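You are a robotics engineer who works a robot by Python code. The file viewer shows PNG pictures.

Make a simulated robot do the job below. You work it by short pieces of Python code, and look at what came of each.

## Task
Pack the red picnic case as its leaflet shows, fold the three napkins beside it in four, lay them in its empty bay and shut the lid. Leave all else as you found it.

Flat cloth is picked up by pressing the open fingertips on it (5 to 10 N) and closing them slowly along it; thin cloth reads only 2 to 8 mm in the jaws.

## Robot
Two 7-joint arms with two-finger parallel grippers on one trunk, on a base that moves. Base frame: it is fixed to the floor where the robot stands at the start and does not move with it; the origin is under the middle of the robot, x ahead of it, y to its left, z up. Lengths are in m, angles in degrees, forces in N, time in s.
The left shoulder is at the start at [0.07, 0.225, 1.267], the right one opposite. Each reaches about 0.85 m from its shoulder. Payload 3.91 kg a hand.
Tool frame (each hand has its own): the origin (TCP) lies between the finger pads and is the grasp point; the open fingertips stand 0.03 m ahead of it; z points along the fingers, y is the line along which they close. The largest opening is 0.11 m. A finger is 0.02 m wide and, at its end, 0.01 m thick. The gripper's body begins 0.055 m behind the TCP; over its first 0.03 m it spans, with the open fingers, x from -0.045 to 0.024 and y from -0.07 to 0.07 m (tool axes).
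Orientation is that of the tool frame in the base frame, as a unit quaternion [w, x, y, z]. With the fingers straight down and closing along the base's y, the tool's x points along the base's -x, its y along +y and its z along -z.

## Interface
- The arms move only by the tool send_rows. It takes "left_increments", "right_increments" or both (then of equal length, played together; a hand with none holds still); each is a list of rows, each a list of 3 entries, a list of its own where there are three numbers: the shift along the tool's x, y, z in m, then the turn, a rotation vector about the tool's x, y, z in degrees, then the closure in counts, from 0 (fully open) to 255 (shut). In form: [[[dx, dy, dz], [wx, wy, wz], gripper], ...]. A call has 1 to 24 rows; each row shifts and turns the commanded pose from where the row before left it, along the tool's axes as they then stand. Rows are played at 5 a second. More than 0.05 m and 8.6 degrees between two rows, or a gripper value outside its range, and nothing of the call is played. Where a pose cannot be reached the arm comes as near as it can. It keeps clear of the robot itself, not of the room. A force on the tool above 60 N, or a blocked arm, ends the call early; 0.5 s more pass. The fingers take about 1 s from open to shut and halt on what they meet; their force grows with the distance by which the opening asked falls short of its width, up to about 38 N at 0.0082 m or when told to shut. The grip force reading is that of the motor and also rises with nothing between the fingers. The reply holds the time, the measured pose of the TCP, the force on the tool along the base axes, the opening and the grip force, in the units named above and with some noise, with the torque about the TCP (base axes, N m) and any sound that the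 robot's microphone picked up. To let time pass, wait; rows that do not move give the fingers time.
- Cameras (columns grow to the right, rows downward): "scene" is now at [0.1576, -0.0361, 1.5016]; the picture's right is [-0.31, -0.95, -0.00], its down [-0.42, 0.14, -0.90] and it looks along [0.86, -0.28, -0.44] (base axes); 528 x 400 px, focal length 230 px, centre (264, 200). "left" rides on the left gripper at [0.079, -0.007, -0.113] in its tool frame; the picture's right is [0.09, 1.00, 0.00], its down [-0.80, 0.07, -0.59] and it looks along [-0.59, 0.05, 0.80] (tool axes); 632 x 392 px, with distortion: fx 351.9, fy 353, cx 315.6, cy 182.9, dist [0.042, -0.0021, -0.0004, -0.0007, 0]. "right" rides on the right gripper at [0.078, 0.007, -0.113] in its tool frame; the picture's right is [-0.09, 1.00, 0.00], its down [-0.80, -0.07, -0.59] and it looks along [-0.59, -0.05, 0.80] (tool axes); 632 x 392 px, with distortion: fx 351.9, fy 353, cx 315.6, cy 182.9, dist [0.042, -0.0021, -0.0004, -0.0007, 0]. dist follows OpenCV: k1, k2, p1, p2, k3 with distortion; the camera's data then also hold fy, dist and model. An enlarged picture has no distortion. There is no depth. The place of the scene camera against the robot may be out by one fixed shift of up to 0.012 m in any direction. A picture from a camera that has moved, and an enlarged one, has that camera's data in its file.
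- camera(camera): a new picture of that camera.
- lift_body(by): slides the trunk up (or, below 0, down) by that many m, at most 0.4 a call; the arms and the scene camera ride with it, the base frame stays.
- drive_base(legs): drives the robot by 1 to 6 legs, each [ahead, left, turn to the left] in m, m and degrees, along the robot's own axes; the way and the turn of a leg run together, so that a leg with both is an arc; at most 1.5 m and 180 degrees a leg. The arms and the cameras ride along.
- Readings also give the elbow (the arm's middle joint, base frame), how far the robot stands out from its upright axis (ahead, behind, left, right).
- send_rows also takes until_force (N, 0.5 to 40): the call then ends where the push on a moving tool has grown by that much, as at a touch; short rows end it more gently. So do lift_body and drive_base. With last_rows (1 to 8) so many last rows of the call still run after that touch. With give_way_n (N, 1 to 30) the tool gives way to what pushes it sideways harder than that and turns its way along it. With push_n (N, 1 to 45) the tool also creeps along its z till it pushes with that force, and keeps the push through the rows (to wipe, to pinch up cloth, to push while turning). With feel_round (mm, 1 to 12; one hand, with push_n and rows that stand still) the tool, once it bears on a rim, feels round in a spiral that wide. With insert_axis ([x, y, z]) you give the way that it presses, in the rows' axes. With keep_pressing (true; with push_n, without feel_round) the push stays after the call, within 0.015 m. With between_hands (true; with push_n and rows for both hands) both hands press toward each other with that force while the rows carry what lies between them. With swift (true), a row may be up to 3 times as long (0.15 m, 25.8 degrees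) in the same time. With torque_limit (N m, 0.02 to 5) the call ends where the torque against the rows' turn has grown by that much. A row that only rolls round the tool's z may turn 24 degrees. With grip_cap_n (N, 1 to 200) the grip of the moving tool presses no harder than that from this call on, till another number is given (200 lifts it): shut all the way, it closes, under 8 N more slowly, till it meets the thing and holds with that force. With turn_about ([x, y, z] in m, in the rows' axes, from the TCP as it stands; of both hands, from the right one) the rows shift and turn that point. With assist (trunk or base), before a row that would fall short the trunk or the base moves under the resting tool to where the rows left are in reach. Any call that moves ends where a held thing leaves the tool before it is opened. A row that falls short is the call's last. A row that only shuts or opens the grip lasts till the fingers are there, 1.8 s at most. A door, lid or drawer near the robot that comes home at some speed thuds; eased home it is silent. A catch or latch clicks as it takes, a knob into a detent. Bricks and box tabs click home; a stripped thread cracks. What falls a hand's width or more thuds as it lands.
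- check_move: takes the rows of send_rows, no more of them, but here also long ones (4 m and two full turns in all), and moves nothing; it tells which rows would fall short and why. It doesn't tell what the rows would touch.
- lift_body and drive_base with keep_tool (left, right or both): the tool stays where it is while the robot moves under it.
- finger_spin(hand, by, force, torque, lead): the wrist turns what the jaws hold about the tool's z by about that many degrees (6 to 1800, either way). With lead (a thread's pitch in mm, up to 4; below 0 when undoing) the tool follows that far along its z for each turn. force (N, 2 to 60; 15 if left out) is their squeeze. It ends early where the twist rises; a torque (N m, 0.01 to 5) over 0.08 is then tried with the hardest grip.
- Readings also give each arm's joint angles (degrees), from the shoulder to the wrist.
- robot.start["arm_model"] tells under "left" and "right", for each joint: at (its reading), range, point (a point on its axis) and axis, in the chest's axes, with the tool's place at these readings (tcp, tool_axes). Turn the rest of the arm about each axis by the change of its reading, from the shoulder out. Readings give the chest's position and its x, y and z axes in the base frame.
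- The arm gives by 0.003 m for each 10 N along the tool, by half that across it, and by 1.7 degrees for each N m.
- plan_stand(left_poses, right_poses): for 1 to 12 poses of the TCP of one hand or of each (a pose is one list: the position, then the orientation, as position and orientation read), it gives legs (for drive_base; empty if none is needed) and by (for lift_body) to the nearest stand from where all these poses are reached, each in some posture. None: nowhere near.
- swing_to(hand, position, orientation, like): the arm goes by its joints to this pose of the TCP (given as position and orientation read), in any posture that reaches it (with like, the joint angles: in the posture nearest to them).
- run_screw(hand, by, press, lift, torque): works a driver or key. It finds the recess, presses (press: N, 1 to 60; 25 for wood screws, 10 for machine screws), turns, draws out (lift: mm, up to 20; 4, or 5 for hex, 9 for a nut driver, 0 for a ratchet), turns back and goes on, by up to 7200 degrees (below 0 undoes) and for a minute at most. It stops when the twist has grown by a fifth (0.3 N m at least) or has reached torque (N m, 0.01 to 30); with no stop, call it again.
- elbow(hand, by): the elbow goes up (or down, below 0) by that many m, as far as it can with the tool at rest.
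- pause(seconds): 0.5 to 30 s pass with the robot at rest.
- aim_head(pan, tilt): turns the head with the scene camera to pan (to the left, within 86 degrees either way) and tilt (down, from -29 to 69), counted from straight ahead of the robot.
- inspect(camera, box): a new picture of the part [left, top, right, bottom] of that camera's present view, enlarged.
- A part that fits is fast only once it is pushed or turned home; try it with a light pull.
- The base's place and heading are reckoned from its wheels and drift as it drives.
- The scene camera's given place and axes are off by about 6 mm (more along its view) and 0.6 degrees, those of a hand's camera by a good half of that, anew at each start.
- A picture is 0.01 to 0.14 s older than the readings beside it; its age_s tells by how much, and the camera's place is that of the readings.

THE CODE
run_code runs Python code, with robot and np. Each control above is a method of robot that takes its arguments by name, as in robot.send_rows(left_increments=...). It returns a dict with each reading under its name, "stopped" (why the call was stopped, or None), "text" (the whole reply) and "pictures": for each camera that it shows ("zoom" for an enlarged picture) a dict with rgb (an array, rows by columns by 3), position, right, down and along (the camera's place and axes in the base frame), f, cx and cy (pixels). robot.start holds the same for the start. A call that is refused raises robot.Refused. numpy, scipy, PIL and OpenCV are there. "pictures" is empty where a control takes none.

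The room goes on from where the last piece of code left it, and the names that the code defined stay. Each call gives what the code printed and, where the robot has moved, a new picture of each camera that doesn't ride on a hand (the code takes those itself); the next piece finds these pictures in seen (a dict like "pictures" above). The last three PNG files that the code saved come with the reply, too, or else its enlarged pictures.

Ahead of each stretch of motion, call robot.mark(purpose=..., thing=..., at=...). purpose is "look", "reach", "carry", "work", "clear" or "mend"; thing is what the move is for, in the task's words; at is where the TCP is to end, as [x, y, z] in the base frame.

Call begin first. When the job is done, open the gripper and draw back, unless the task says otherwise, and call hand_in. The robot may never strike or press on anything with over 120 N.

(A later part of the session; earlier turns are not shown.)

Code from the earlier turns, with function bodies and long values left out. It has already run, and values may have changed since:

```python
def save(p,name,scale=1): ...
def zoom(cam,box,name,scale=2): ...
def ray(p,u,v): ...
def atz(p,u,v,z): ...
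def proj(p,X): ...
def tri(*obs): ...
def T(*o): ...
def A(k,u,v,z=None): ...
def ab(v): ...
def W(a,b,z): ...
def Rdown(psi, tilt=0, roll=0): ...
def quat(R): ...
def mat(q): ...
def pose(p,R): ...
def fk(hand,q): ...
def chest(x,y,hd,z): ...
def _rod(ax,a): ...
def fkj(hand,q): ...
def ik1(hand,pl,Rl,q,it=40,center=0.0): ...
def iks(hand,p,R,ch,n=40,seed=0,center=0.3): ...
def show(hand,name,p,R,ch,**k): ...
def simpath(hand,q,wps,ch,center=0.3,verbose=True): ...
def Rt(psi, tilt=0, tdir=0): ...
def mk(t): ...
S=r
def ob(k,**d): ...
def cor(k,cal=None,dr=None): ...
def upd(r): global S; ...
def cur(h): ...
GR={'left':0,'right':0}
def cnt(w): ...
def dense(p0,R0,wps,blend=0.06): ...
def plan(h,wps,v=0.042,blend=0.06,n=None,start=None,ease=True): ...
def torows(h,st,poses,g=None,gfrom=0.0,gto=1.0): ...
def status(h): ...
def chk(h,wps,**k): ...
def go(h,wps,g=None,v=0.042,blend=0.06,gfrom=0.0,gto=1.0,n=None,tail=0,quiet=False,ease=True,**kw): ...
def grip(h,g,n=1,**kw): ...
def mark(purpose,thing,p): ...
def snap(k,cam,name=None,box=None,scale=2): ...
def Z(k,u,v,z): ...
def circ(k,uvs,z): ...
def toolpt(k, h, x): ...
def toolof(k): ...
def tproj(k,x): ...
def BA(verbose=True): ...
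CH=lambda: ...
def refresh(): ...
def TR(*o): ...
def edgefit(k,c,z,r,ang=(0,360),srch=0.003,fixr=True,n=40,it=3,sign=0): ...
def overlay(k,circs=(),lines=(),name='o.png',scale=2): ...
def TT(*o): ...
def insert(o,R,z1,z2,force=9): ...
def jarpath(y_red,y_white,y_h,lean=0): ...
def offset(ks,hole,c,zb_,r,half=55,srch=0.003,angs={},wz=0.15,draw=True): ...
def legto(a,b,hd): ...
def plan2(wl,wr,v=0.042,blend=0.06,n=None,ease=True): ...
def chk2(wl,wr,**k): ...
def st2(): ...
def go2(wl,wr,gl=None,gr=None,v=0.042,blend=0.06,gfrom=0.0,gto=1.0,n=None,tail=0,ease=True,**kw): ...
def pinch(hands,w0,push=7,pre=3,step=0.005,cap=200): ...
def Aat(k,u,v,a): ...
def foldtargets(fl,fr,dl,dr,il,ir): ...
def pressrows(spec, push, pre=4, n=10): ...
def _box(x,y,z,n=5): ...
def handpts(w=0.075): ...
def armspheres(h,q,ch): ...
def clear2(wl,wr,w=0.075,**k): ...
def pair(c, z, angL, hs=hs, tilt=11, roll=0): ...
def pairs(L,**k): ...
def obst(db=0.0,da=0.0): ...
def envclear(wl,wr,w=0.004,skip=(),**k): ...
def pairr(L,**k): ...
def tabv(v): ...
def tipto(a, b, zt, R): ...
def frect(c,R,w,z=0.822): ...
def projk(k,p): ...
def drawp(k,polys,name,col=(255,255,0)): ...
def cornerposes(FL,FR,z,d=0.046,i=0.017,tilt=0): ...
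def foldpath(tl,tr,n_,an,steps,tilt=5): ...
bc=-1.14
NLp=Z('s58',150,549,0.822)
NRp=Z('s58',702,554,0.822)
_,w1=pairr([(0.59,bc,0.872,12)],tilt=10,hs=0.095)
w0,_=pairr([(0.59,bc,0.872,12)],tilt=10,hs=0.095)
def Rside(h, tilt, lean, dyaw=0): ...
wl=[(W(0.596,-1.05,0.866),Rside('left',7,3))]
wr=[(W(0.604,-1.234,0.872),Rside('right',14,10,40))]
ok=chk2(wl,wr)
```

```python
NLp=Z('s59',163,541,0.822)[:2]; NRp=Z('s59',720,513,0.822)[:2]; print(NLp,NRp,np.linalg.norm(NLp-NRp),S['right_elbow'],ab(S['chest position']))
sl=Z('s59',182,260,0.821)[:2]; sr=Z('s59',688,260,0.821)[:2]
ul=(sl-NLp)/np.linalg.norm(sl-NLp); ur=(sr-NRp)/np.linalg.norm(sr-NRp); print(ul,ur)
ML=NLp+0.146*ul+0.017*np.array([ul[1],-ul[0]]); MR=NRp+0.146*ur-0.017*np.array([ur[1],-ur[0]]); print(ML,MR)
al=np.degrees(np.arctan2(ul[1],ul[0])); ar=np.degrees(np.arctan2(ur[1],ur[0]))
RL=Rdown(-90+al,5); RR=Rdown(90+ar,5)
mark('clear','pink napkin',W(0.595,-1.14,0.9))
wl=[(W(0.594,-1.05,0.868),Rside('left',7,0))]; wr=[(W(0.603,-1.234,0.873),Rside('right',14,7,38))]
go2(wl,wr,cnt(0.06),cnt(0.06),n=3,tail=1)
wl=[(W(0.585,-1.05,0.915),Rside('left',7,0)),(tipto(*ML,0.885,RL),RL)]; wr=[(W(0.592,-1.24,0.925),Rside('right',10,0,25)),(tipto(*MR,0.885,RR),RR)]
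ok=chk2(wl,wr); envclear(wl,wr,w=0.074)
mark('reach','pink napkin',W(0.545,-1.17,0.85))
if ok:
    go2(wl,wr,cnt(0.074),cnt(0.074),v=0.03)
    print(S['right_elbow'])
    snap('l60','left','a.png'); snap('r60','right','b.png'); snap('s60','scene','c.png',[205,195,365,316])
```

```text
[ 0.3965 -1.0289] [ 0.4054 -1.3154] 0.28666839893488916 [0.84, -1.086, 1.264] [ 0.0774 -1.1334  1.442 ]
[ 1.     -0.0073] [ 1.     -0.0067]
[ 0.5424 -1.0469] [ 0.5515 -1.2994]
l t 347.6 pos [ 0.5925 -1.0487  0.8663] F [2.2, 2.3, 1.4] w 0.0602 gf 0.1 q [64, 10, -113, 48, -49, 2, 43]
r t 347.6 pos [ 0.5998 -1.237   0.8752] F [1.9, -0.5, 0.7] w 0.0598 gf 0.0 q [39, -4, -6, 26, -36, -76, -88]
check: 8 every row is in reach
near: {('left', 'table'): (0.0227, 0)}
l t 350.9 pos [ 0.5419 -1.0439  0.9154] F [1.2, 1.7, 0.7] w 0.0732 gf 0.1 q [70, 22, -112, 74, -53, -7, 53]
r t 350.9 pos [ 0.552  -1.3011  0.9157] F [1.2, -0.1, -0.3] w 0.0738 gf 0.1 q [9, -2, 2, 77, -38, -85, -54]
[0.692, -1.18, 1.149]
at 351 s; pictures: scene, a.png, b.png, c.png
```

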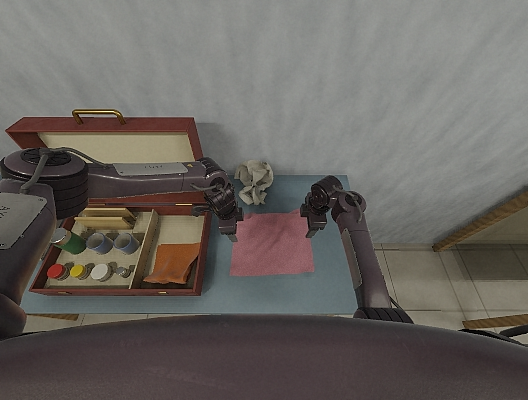

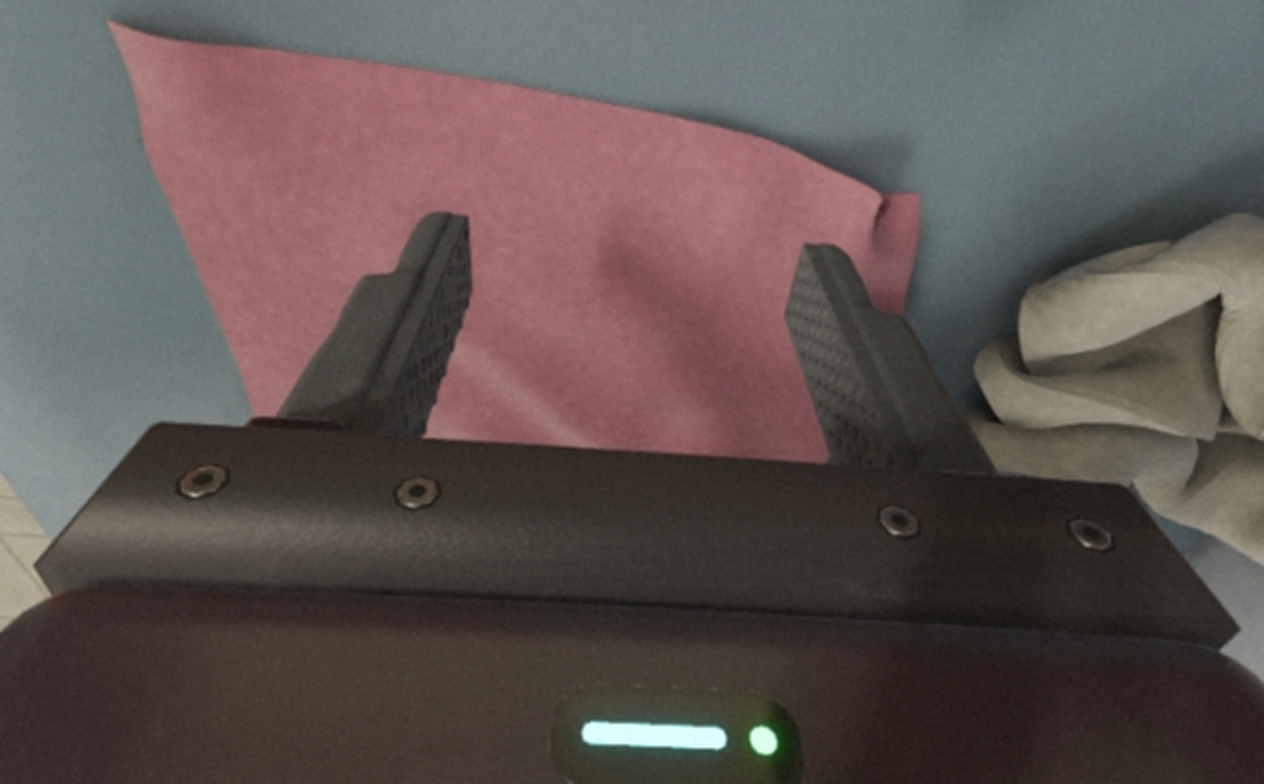

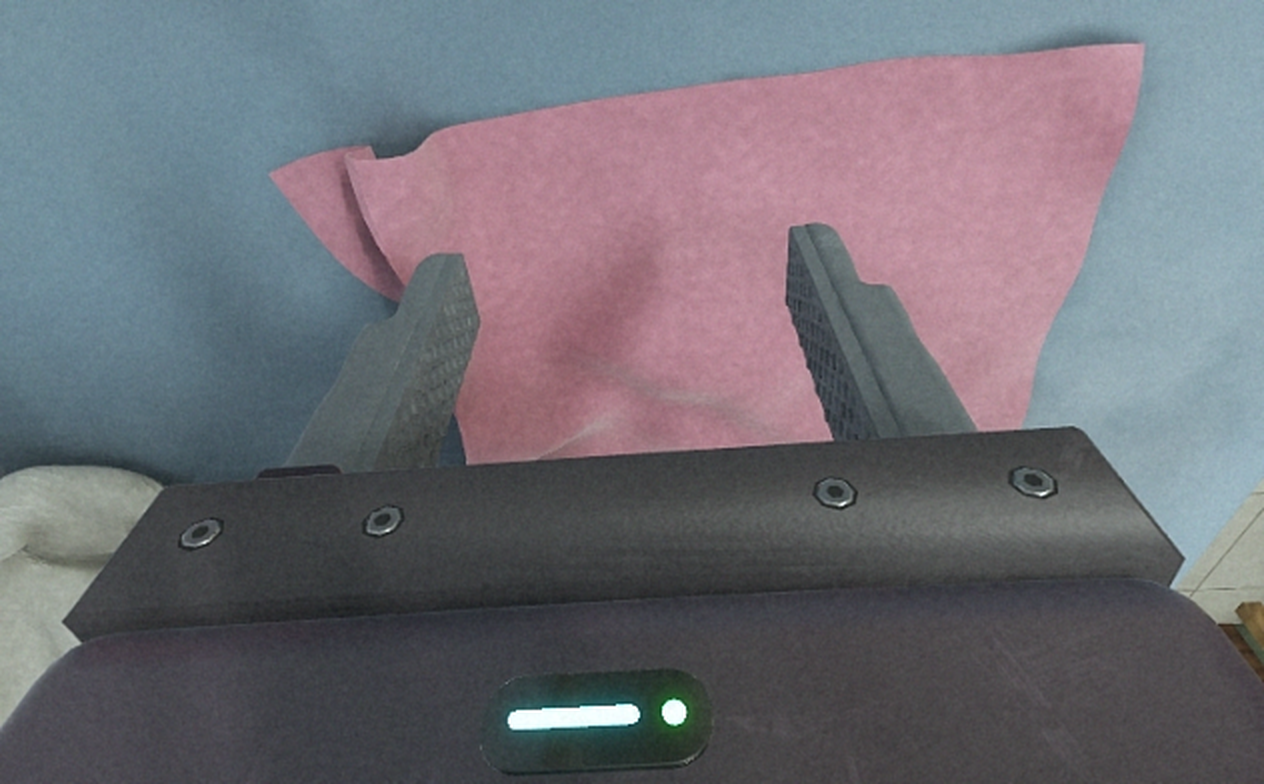

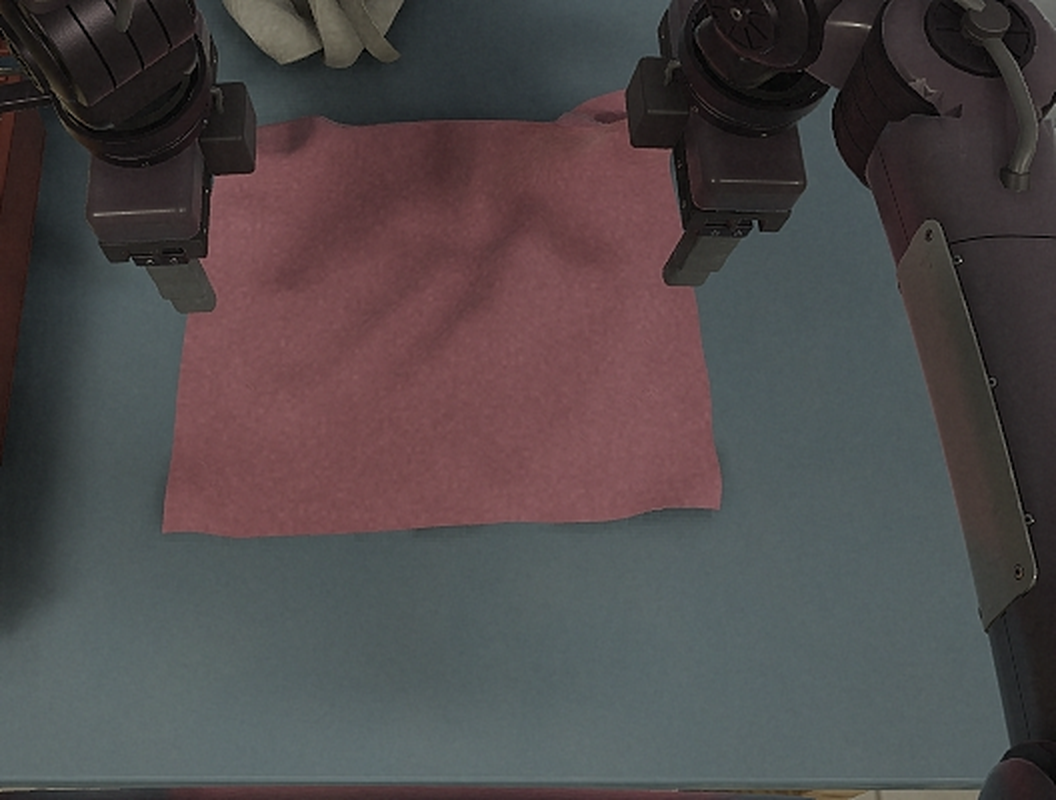

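```python
NLp=TR(('l60',108,19),('s60',163,531))[0]; NRp=TR(('r60',1143,44),('s60',720,509))[0]; print(NLp,NRp,Z('l60',108,19,0.822),Z('r60',1143,44,0.822))
print([Z('l60',*uv,0.821)[:2] for uv in [(147,150),(200,285),(245,400),(400,66),(600,101),(750,134),(920,195)]])
print([Z('r60',*uv,0.821)[:2] for uv in [(1112,180),(1075,280),(1027,420),(800,73),(600,100),(450,127),(270,175)]])
print(S['left_elbow'],S['right_elbow'])
wl,wr=pairr([(0.55,-1.173,1.0,0),(0.60,-1.173,1.05,-10)],tilt=8,hs=0.13); print(chk2(wl,wr))
mark('reach','pink napkin',W(0.55,-1.3,0.85))
r=upd(robot.elbow(hand='right',by=0.15)); print(r['stopped'],r['right_elbow']); st2()
```

```text
[ 0.4015 -1.0278  0.8189] [ 0.4077 -1.3162  0.8186] [ 0.4034 -1.0265  0.822 ] [ 0.41   -1.3173  0.822 ]
[array([ 0.3993, -1.0625]), array([ 0.3993, -1.1104]), array([ 0.3995, -1.1649]), array([ 0.4755, -1.0305]), array([ 0.5303, -1.0346]), array([ 0.5744, -1.0401]), array([ 0.6304, -1.0547])]
[array([ 0.4032, -1.2768]), array([ 0.4024, -1.2397]), array([ 0.3999, -1.1709]), array([ 0.5011, -1.3194]), array([ 0.558 , -1.3174]), array([ 0.6028, -1.3136]), array([ 0.6611, -1.3036])]
[0.684, -0.607, 1.337] [0.692, -1.18, 1.149]
check: 5 every row is in reach
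True
None [0.883, -1.268, 1.285]
l t 353.6 pos [ 0.5421 -1.0441  0.9153] F [0.7, -0.6, 1.4] w 0.0732 gf 0.1 q [70, 22, -112, 74, -53, -8, 53]
r t 353.6 pos [ 0.5526 -1.3016  0.9157] F [1.8, 0.2, 0.7] w 0.0738 gf 0.0 q [53, 32, -82, 71, -64, -20, 30]
at 354 s; pictures: scene
```

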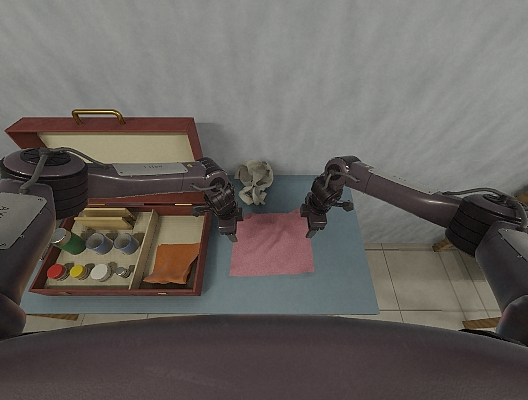

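```python
def pinch2(w0,push=8,pre=5,step=0.006,tail=2):
    ws=list(np.arange(w0-step,0.002,-step))
    gs=[cnt(w0)]*pre+[cnt(w) for w in ws]+[255]*(1+tail)
    rows=[[[0.0002*(-1)**i if i>=pre else 0,0,0],[0,0,0],int(g)] for i,g in enumerate(gs)]
    assert len(rows)<=24,len(rows)
    r=upd(robot.send_rows(left_increments=rows,right_increments=rows,push_n=push)); GR['left']=GR['right']=255
    if r['stopped']: print('STOP',r['stopped'])
    st2(); return r
RL=Rdown(-89,5); RR=Rdown(91,5)
mark('reach','pink napkin',W(0.548,-1.177,0.85))
wl=[(tipto(0.545,-1.056,0.8255,RL),RL)]; wr=[(tipto(0.551,-1.298,0.8255,RR),RR)]
print(chk2(wl,wr))
go2(wl,wr,cnt(0.074),cnt(0.074),n=4)
mark('work','pink napkin',W(0.548,-1.177,0.85))
pinch2(0.074)
snap('l61','left','a.png'); snap('r61','right','b.png'); snap('s61','scene','c.png',[205,195,365,316])
```

```text
check: 2 every row is in reach
True
l t 355.0 pos [ 0.5442 -1.0539  0.8552] F [0.0, 0.4, 1.9] w 0.0732 gf 0.0 q [63, 15, -113, 60, -47, -6, 48]
r t 355.0 pos [ 0.5509 -1.3008  0.8548] F [1.2, 0.5, 0.2] w 0.0738 gf 0.0 q [49, 26, -84, 58, -56, -18, 21]
l t 364.2 pos [ 0.5445 -1.0548  0.852 ] F [1.0, 1.4, 8.0] w 0.0026 gf 30.2 q [62, 14, -113, 58, -47, -6, 48]
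r t 364.2 pos [ 0.5519 -1.2997  0.8522] F [1.9, -1.0, 8.4] w 0.0025 gf 30.3 q [49, 25, -84, 57, -56, -18, 21]
at 364 s; pictures: scene, a.png, b.png, c.png
```

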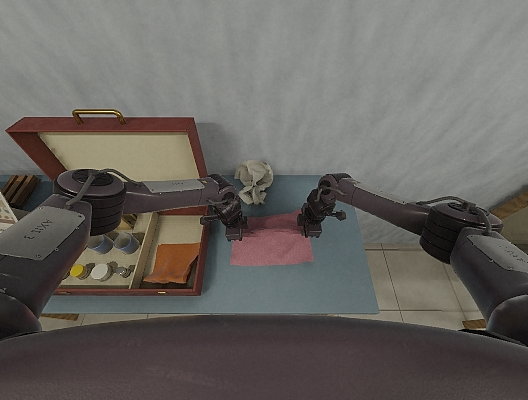

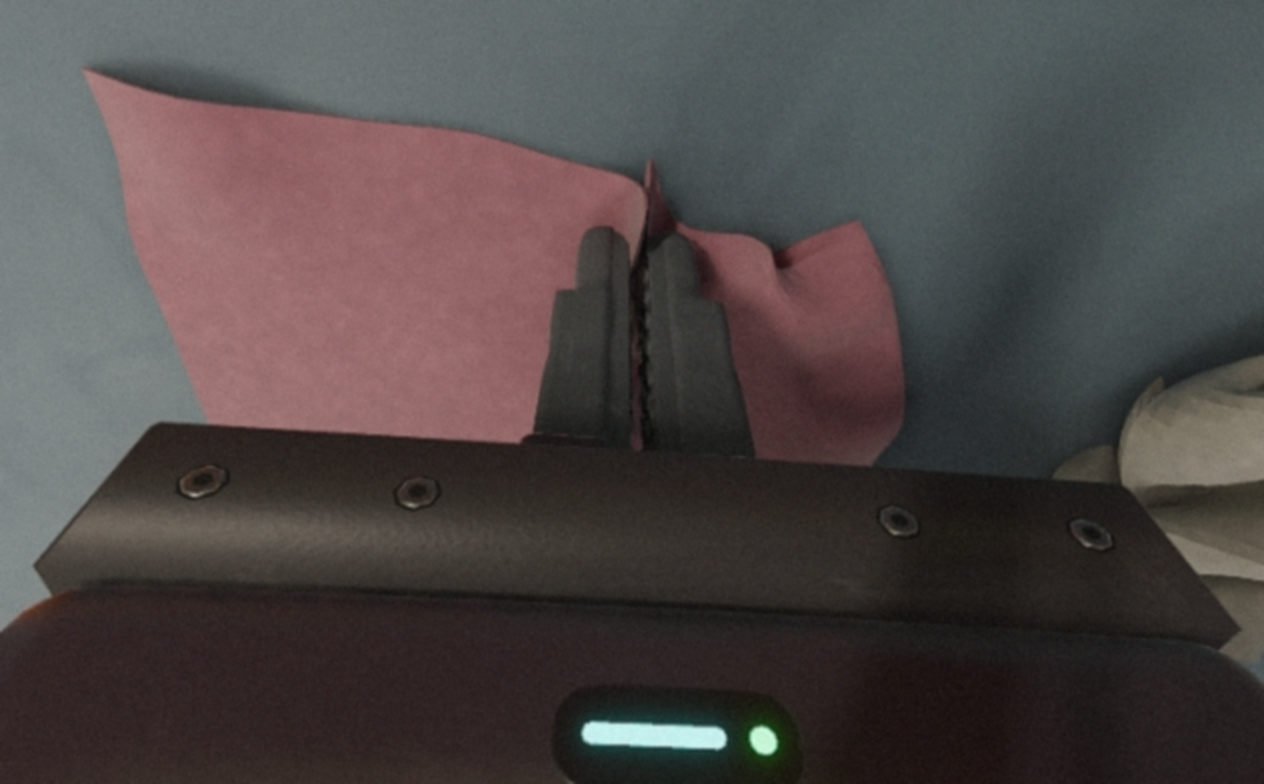

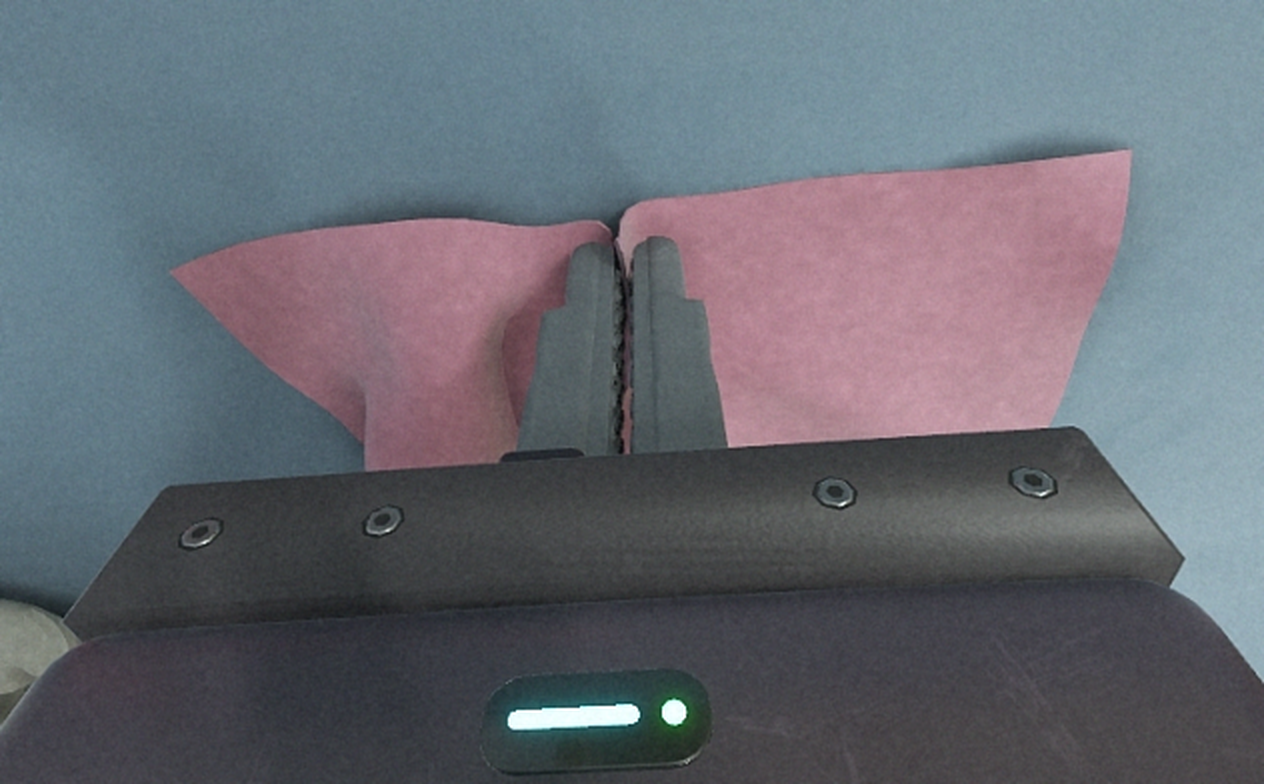

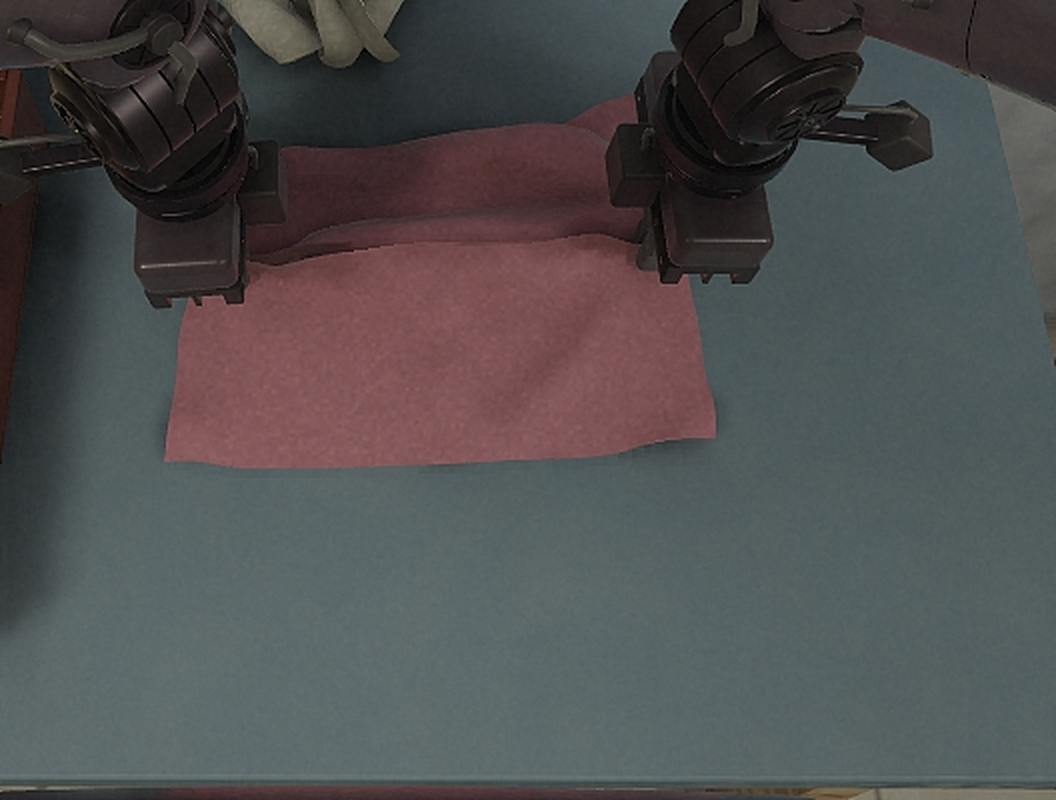

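```python
bc=-1.175; hs_=0.1235
wl,wr=pairr([(0.549,bc-0.002,0.92,0),(0.575,bc+0.005,1.01,-12)],tilt=7,hs=hs_+0.002)
ok=chk2(wl,wr); envclear(wl,wr)
mark('work','pink napkin',W(0.575,bc,1.01))
if ok:
    go2(wl,wr,255,255,v=0.028)
    snap('l62','left','a.png'); snap('r62','right','b.png'); snap('s62','scene','c.png',[205,160,345,266])
```

```text
check: 6 every row is in reach
near: {('left', 'table'): (0.0193, 0), ('right', 'table'): (0.0195, 0)}
l t 367.0 pos [ 0.5758 -1.043   1.0071] F [1.1, 1.5, 0.6] w 0.0026 gf 30.5 q [77, 32, -106, 91, -55, -18, 56]
r t 367.0 pos [ 0.574  -1.2963  1.0067] F [2.0, -1.5, -0.4] w 0.0024 gf 31.1 q [55, 42, -75, 91, -65, -27, 35]
at 368 s; pictures: scene, a.png, b.png, c.png
```

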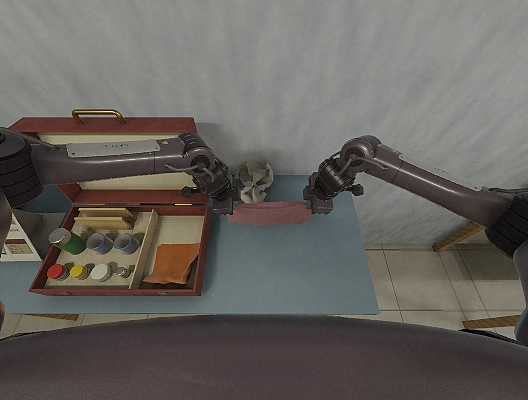

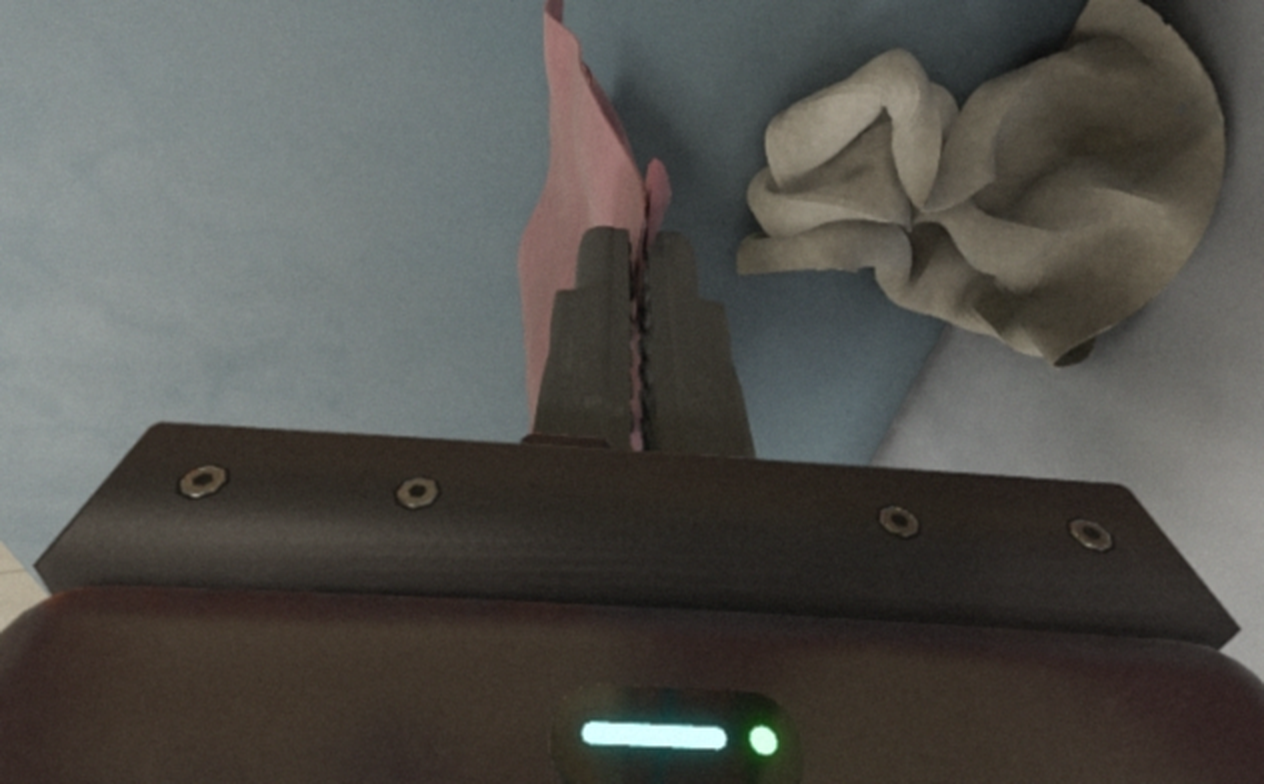

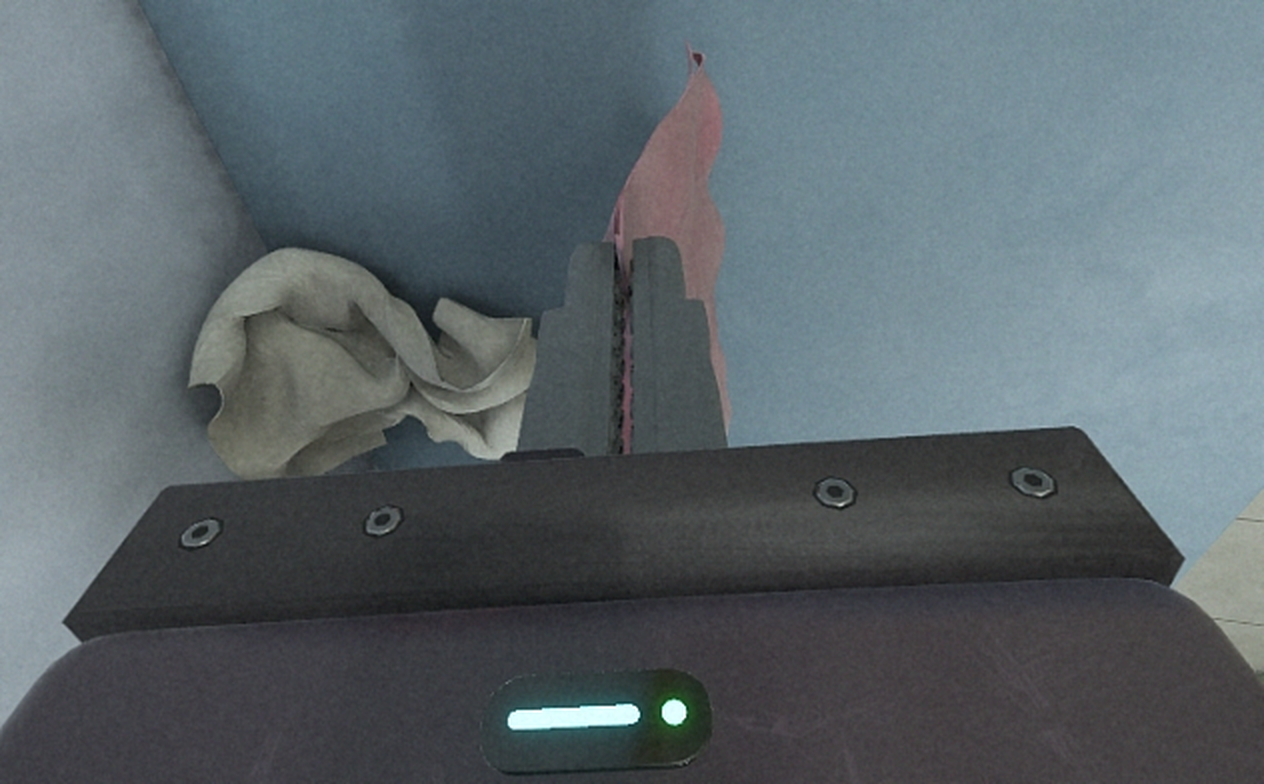

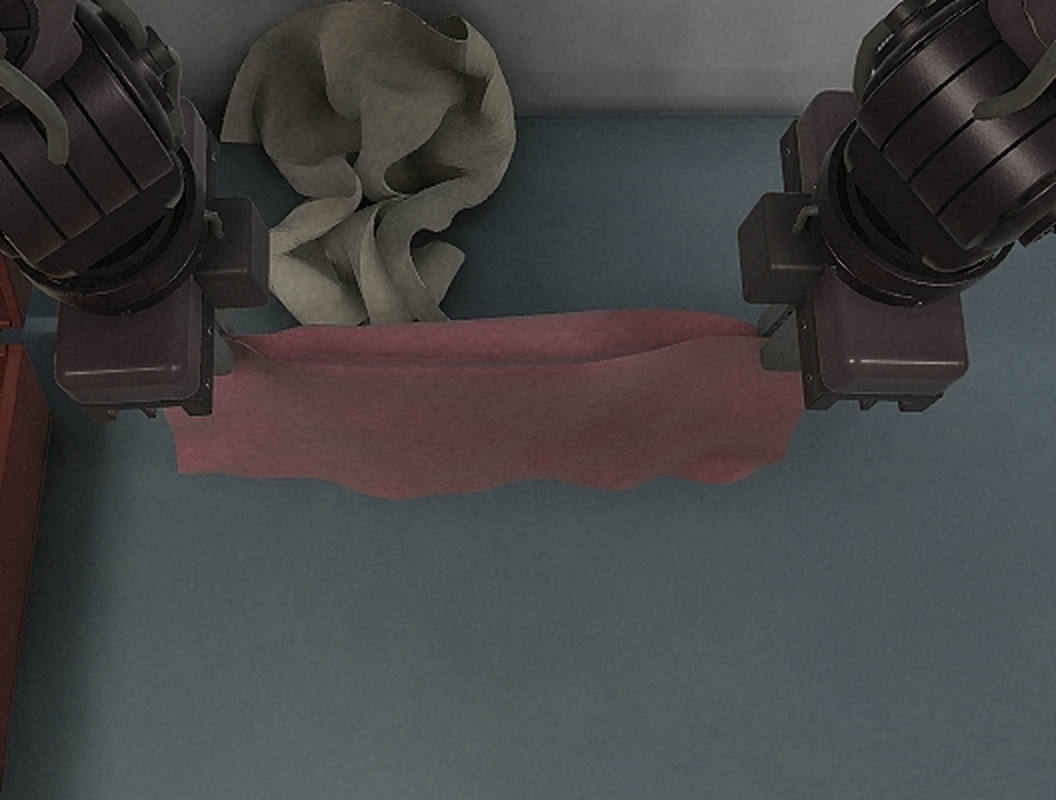

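```python
snap('s62a','scene','a.png',[225,180,315,248]); snap('l62a','left','b.png',[250,0,400,93]); snap('r62a','right','c.png',[270,10,420,103])
print(TR(('r62',689,44),('s62',784,460)))
for uv in [(178,472),(400,498),(620,490)]:
    print(uv,[Aat('s62',*uv,a) for a in (0.575,0.585,0.595)])
for uv in [(450,362),(450,320),(650,310)]:
    print(uv,[Aat('s62',*uv,a) for a in (0.565,0.575,0.585,0.595)])
```

```text
(array([ 0.5782, -1.3101,  0.8715]), [0.0018, 0.0018])
(178, 472) [array([ 0.575 , -1.0208,  0.8727]), array([ 0.585 , -1.0175,  0.8527]), array([ 0.595 , -1.0142,  0.8327])]
(400, 498) [array([ 0.575 , -1.1259,  0.84  ]), array([ 0.585 , -1.1255,  0.8191]), array([ 0.595 , -1.125 ,  0.7983])]
(620, 490) [array([ 0.575 , -1.2342,  0.8448]), array([ 0.585 , -1.2367,  0.8241]), array([ 0.595 , -1.2392,  0.8033])]
(450, 362) [array([ 0.565 , -1.1503,  0.9904]), array([ 0.575 , -1.1505,  0.9731]), array([ 0.585 , -1.1507,  0.9559]), array([ 0.595 , -1.1509,  0.9386])]
(450, 320) [array([ 0.565 , -1.1503,  1.024 ]), array([ 0.575 , -1.1505,  1.0076]), array([ 0.585 , -1.1507,  0.9913]), array([ 0.595 , -1.1509,  0.9749])]
(650, 310) [array([ 0.565 , -1.23  ,  1.0292]), array([ 0.575 , -1.2324,  1.0129]), array([ 0.585 , -1.2348,  0.9967]), array([ 0.595 , -1.2372,  0.9805])]
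at 368 s; pictures: a.png, b.png, c.png
```

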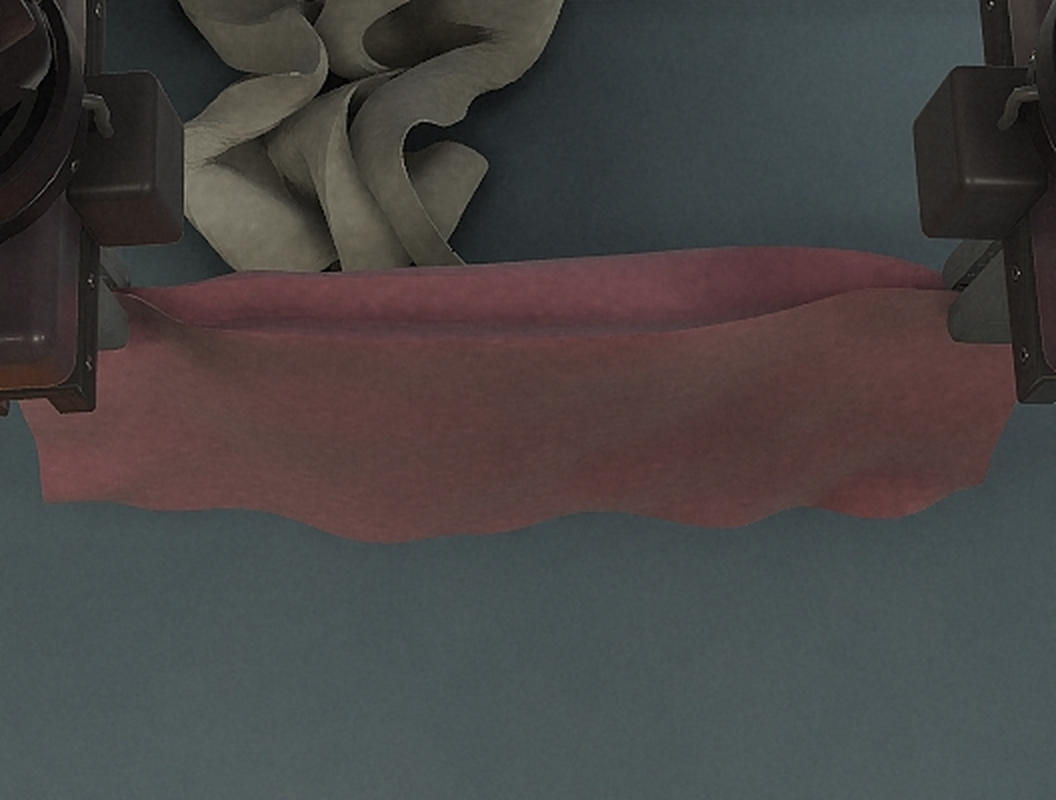

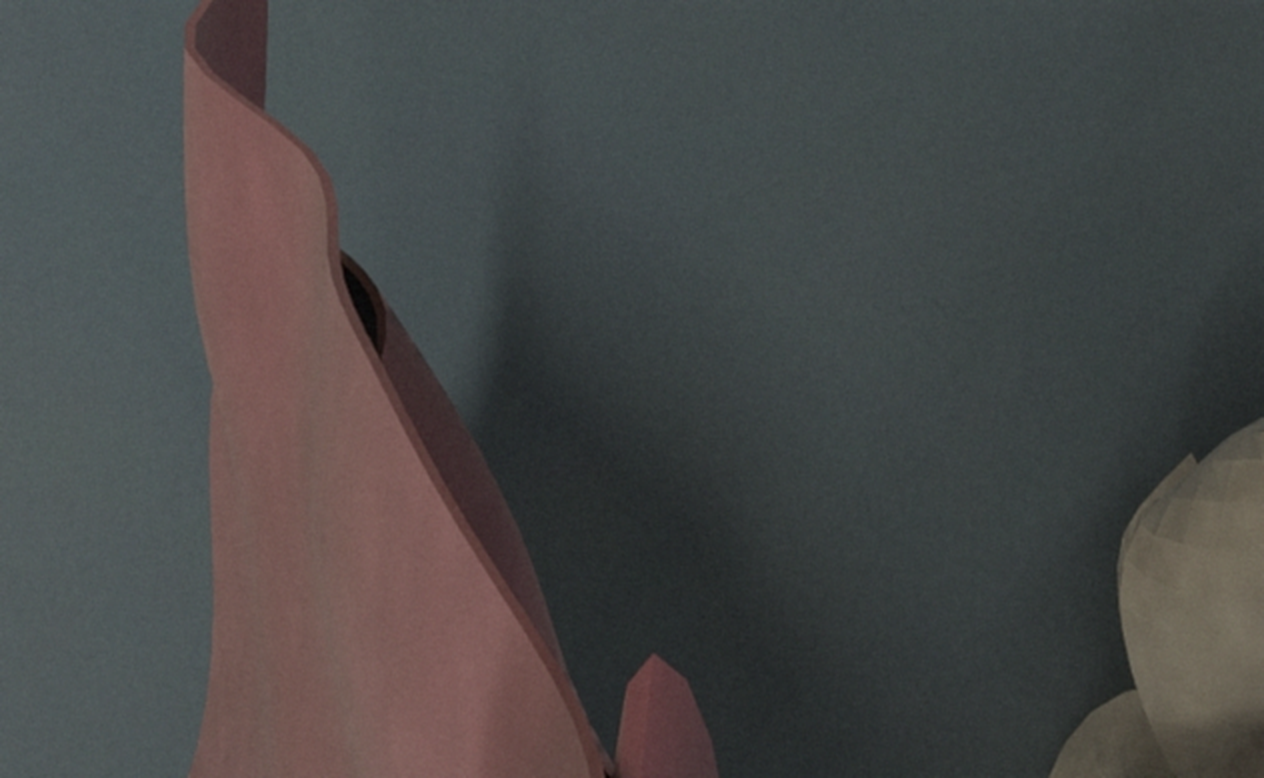

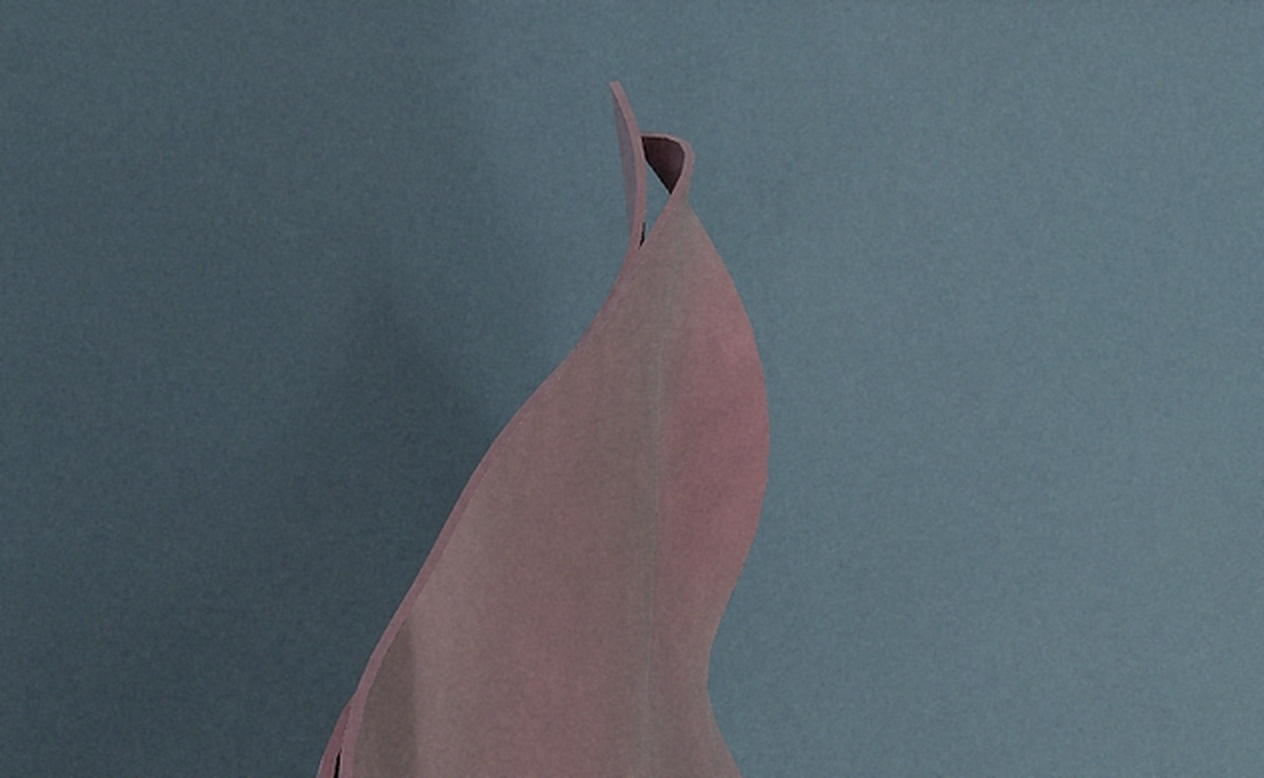

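```python
bc=-1.165
wl,wr=pairr([(0.575,bc-0.003,0.962,-18),(0.54,bc,0.935,-22),(0.48,bc,0.90,-27),(0.43,bc,0.868,-32)],tilt=7,hs=hs_+0.002)
ok=chk2(wl,wr); envclear(wl,wr)
mark('work','pink napkin',W(0.43,bc,0.868))
if ok:
    go2(wl,wr,255,255,v=0.025)
    snap('l63','left','a.png'); snap('r63','right','b.png'); snap('s63','scene','c.png',[205,195,365,316])
```

```text
check: 7 every row is in reach
near: {('left', 'table'): (0.0121, 6), ('right', 'table'): (0.0121, 6)}
l t 370.1 pos [ 0.4303 -1.04    0.8671] F [1.4, 1.3, 2.1] w 0.0026 gf 29.9 q [56, 32, -131, 98, 7, -53, 28]
r t 370.1 pos [ 0.4307 -1.2913  0.868 ] F [0.9, -1.1, 0.4] w 0.0025 gf 30.3 q [34, 49, -104, 100, 13, -44, -2]
at 370 s; pictures: scene, a.png, b.png, c.png
```

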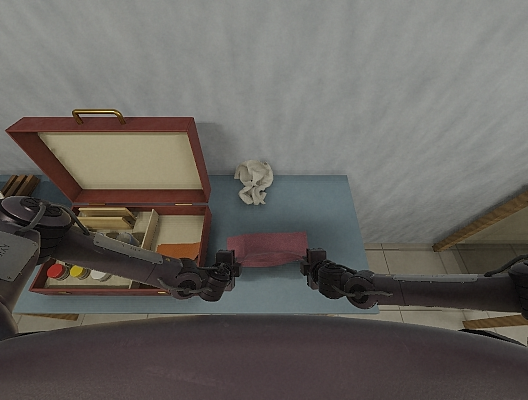

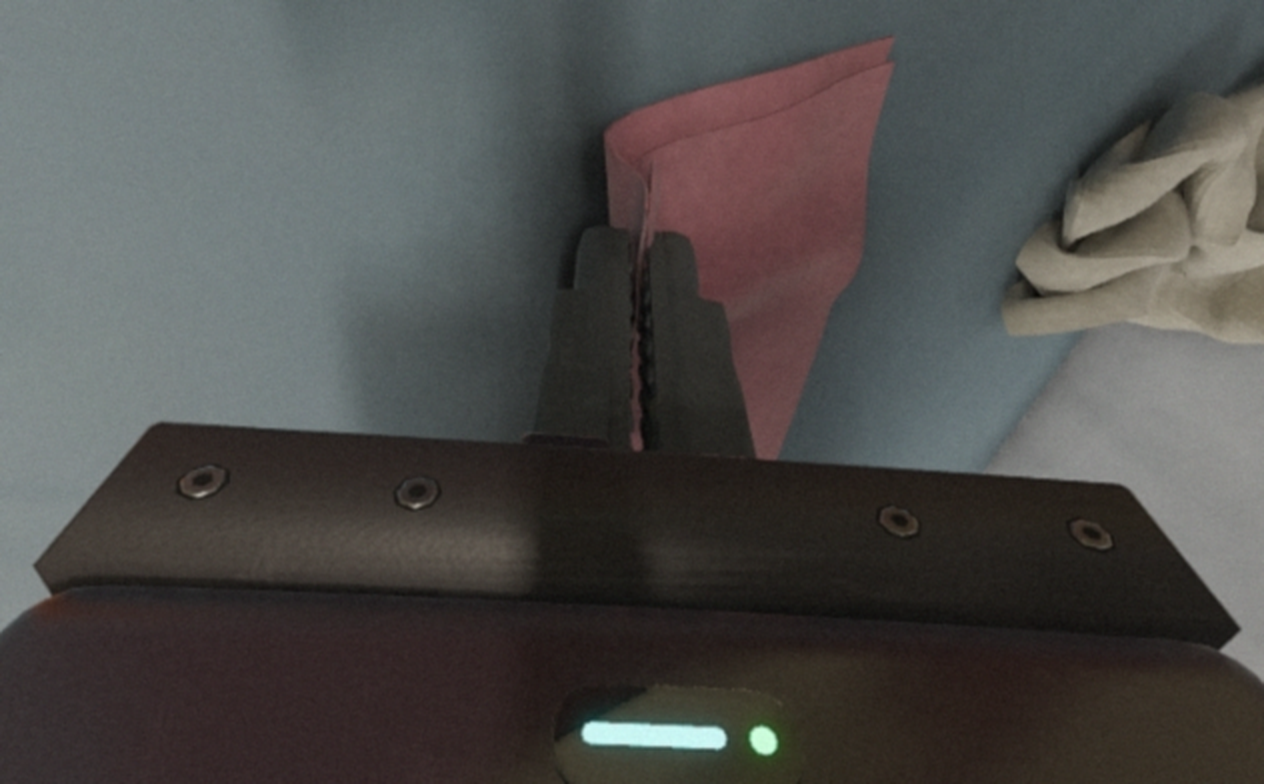

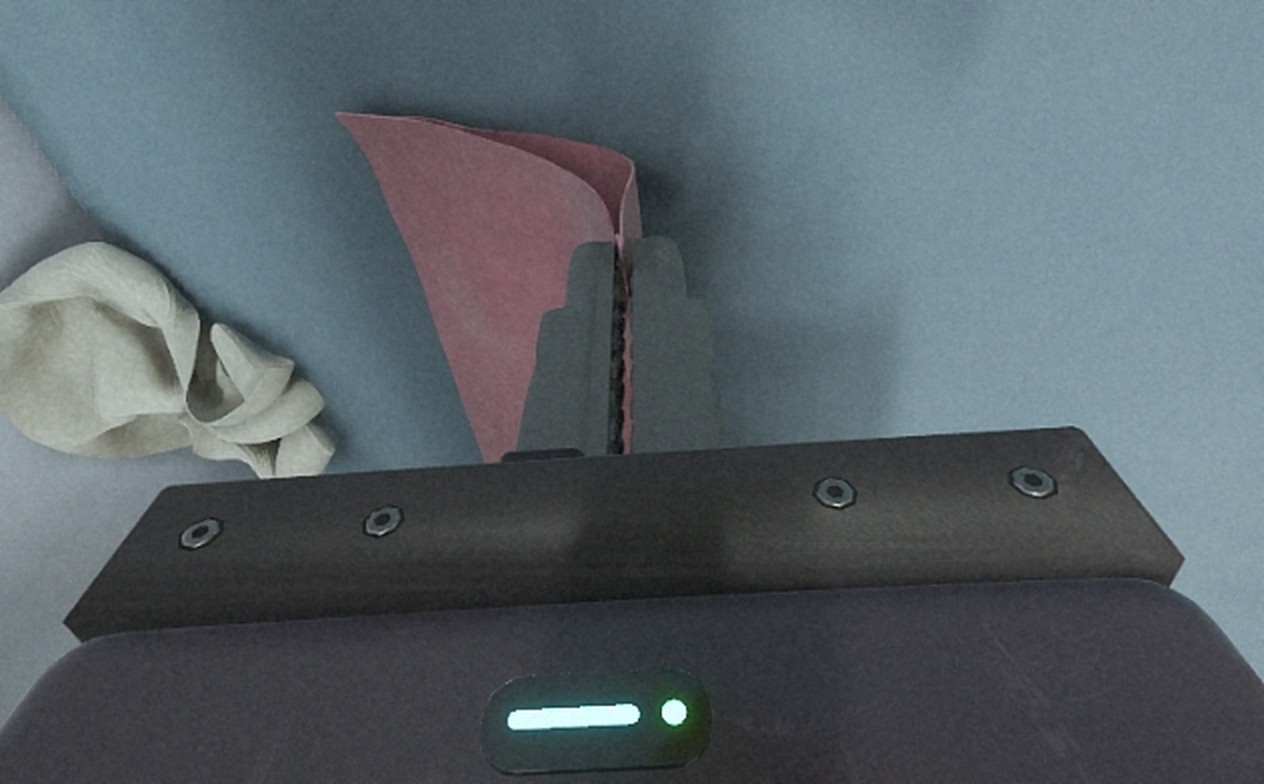

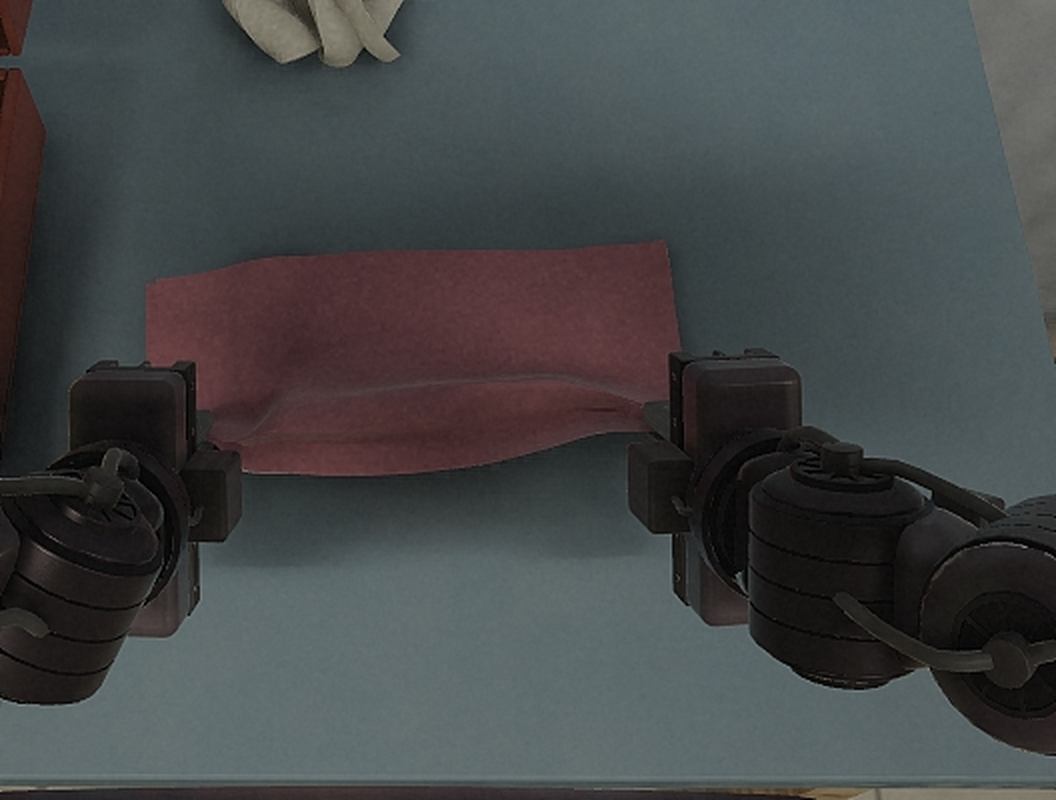

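```python
mark('clear','pink napkin',W(0.40,bc,0.93))
wl,wr=pairr([(0.424,bc,0.870,-32)],tilt=7,hs=hs_+0.002)
go2(wl,wr,cnt(0.035),cnt(0.035),n=3)
wl,wr=pairr([(0.385,bc,0.873,-25),(0.365,bc,0.90,-15),(0.40,bc,0.96,0)],tilt=9,hs=hs_+0.004)
ok=chk2(wl,wr); envclear(wl,wr,w=0.035)
if ok:
    go2(wl,wr,cnt(0.045),cnt(0.045),v=0.03)
    snap('l64','left','a.png'); snap('r64','right','b.png'); snap('s64','scene','c.png',[215,215,335,306])
```

```text
l t 371.2 pos [ 0.4238 -1.0397  0.8696] F [2.1, 2.2, 1.4] w 0.0354 gf 0.0 q [54, 34, -128, 99, 10, -54, 24]
r t 371.2 pos [ 0.4239 -1.2894  0.8694] F [0.4, 0.1, -0.5] w 0.035 gf 0.1 q [34, 49, -105, 100, 16, -44, -3]
check: 6 every row is in reach
near: {('left', 'table'): (0.0079, 0), ('right', 'table'): (0.0077, 0)}
l t 373.3 pos [ 0.3993 -1.0366  0.9601] F [1.3, 0.7, 0.4] w 0.0434 gf 0.0 q [59, 42, -100, 110, -57, -27, 59]
r t 373.3 pos [ 0.4008 -1.2928  0.9606] F [1.2, 0.2, -0.1] w 0.045 gf 0.0 q [46, 52, -83, 110, -62, -28, 46]
at 373 s; pictures: scene, a.png, b.png, c.png
```

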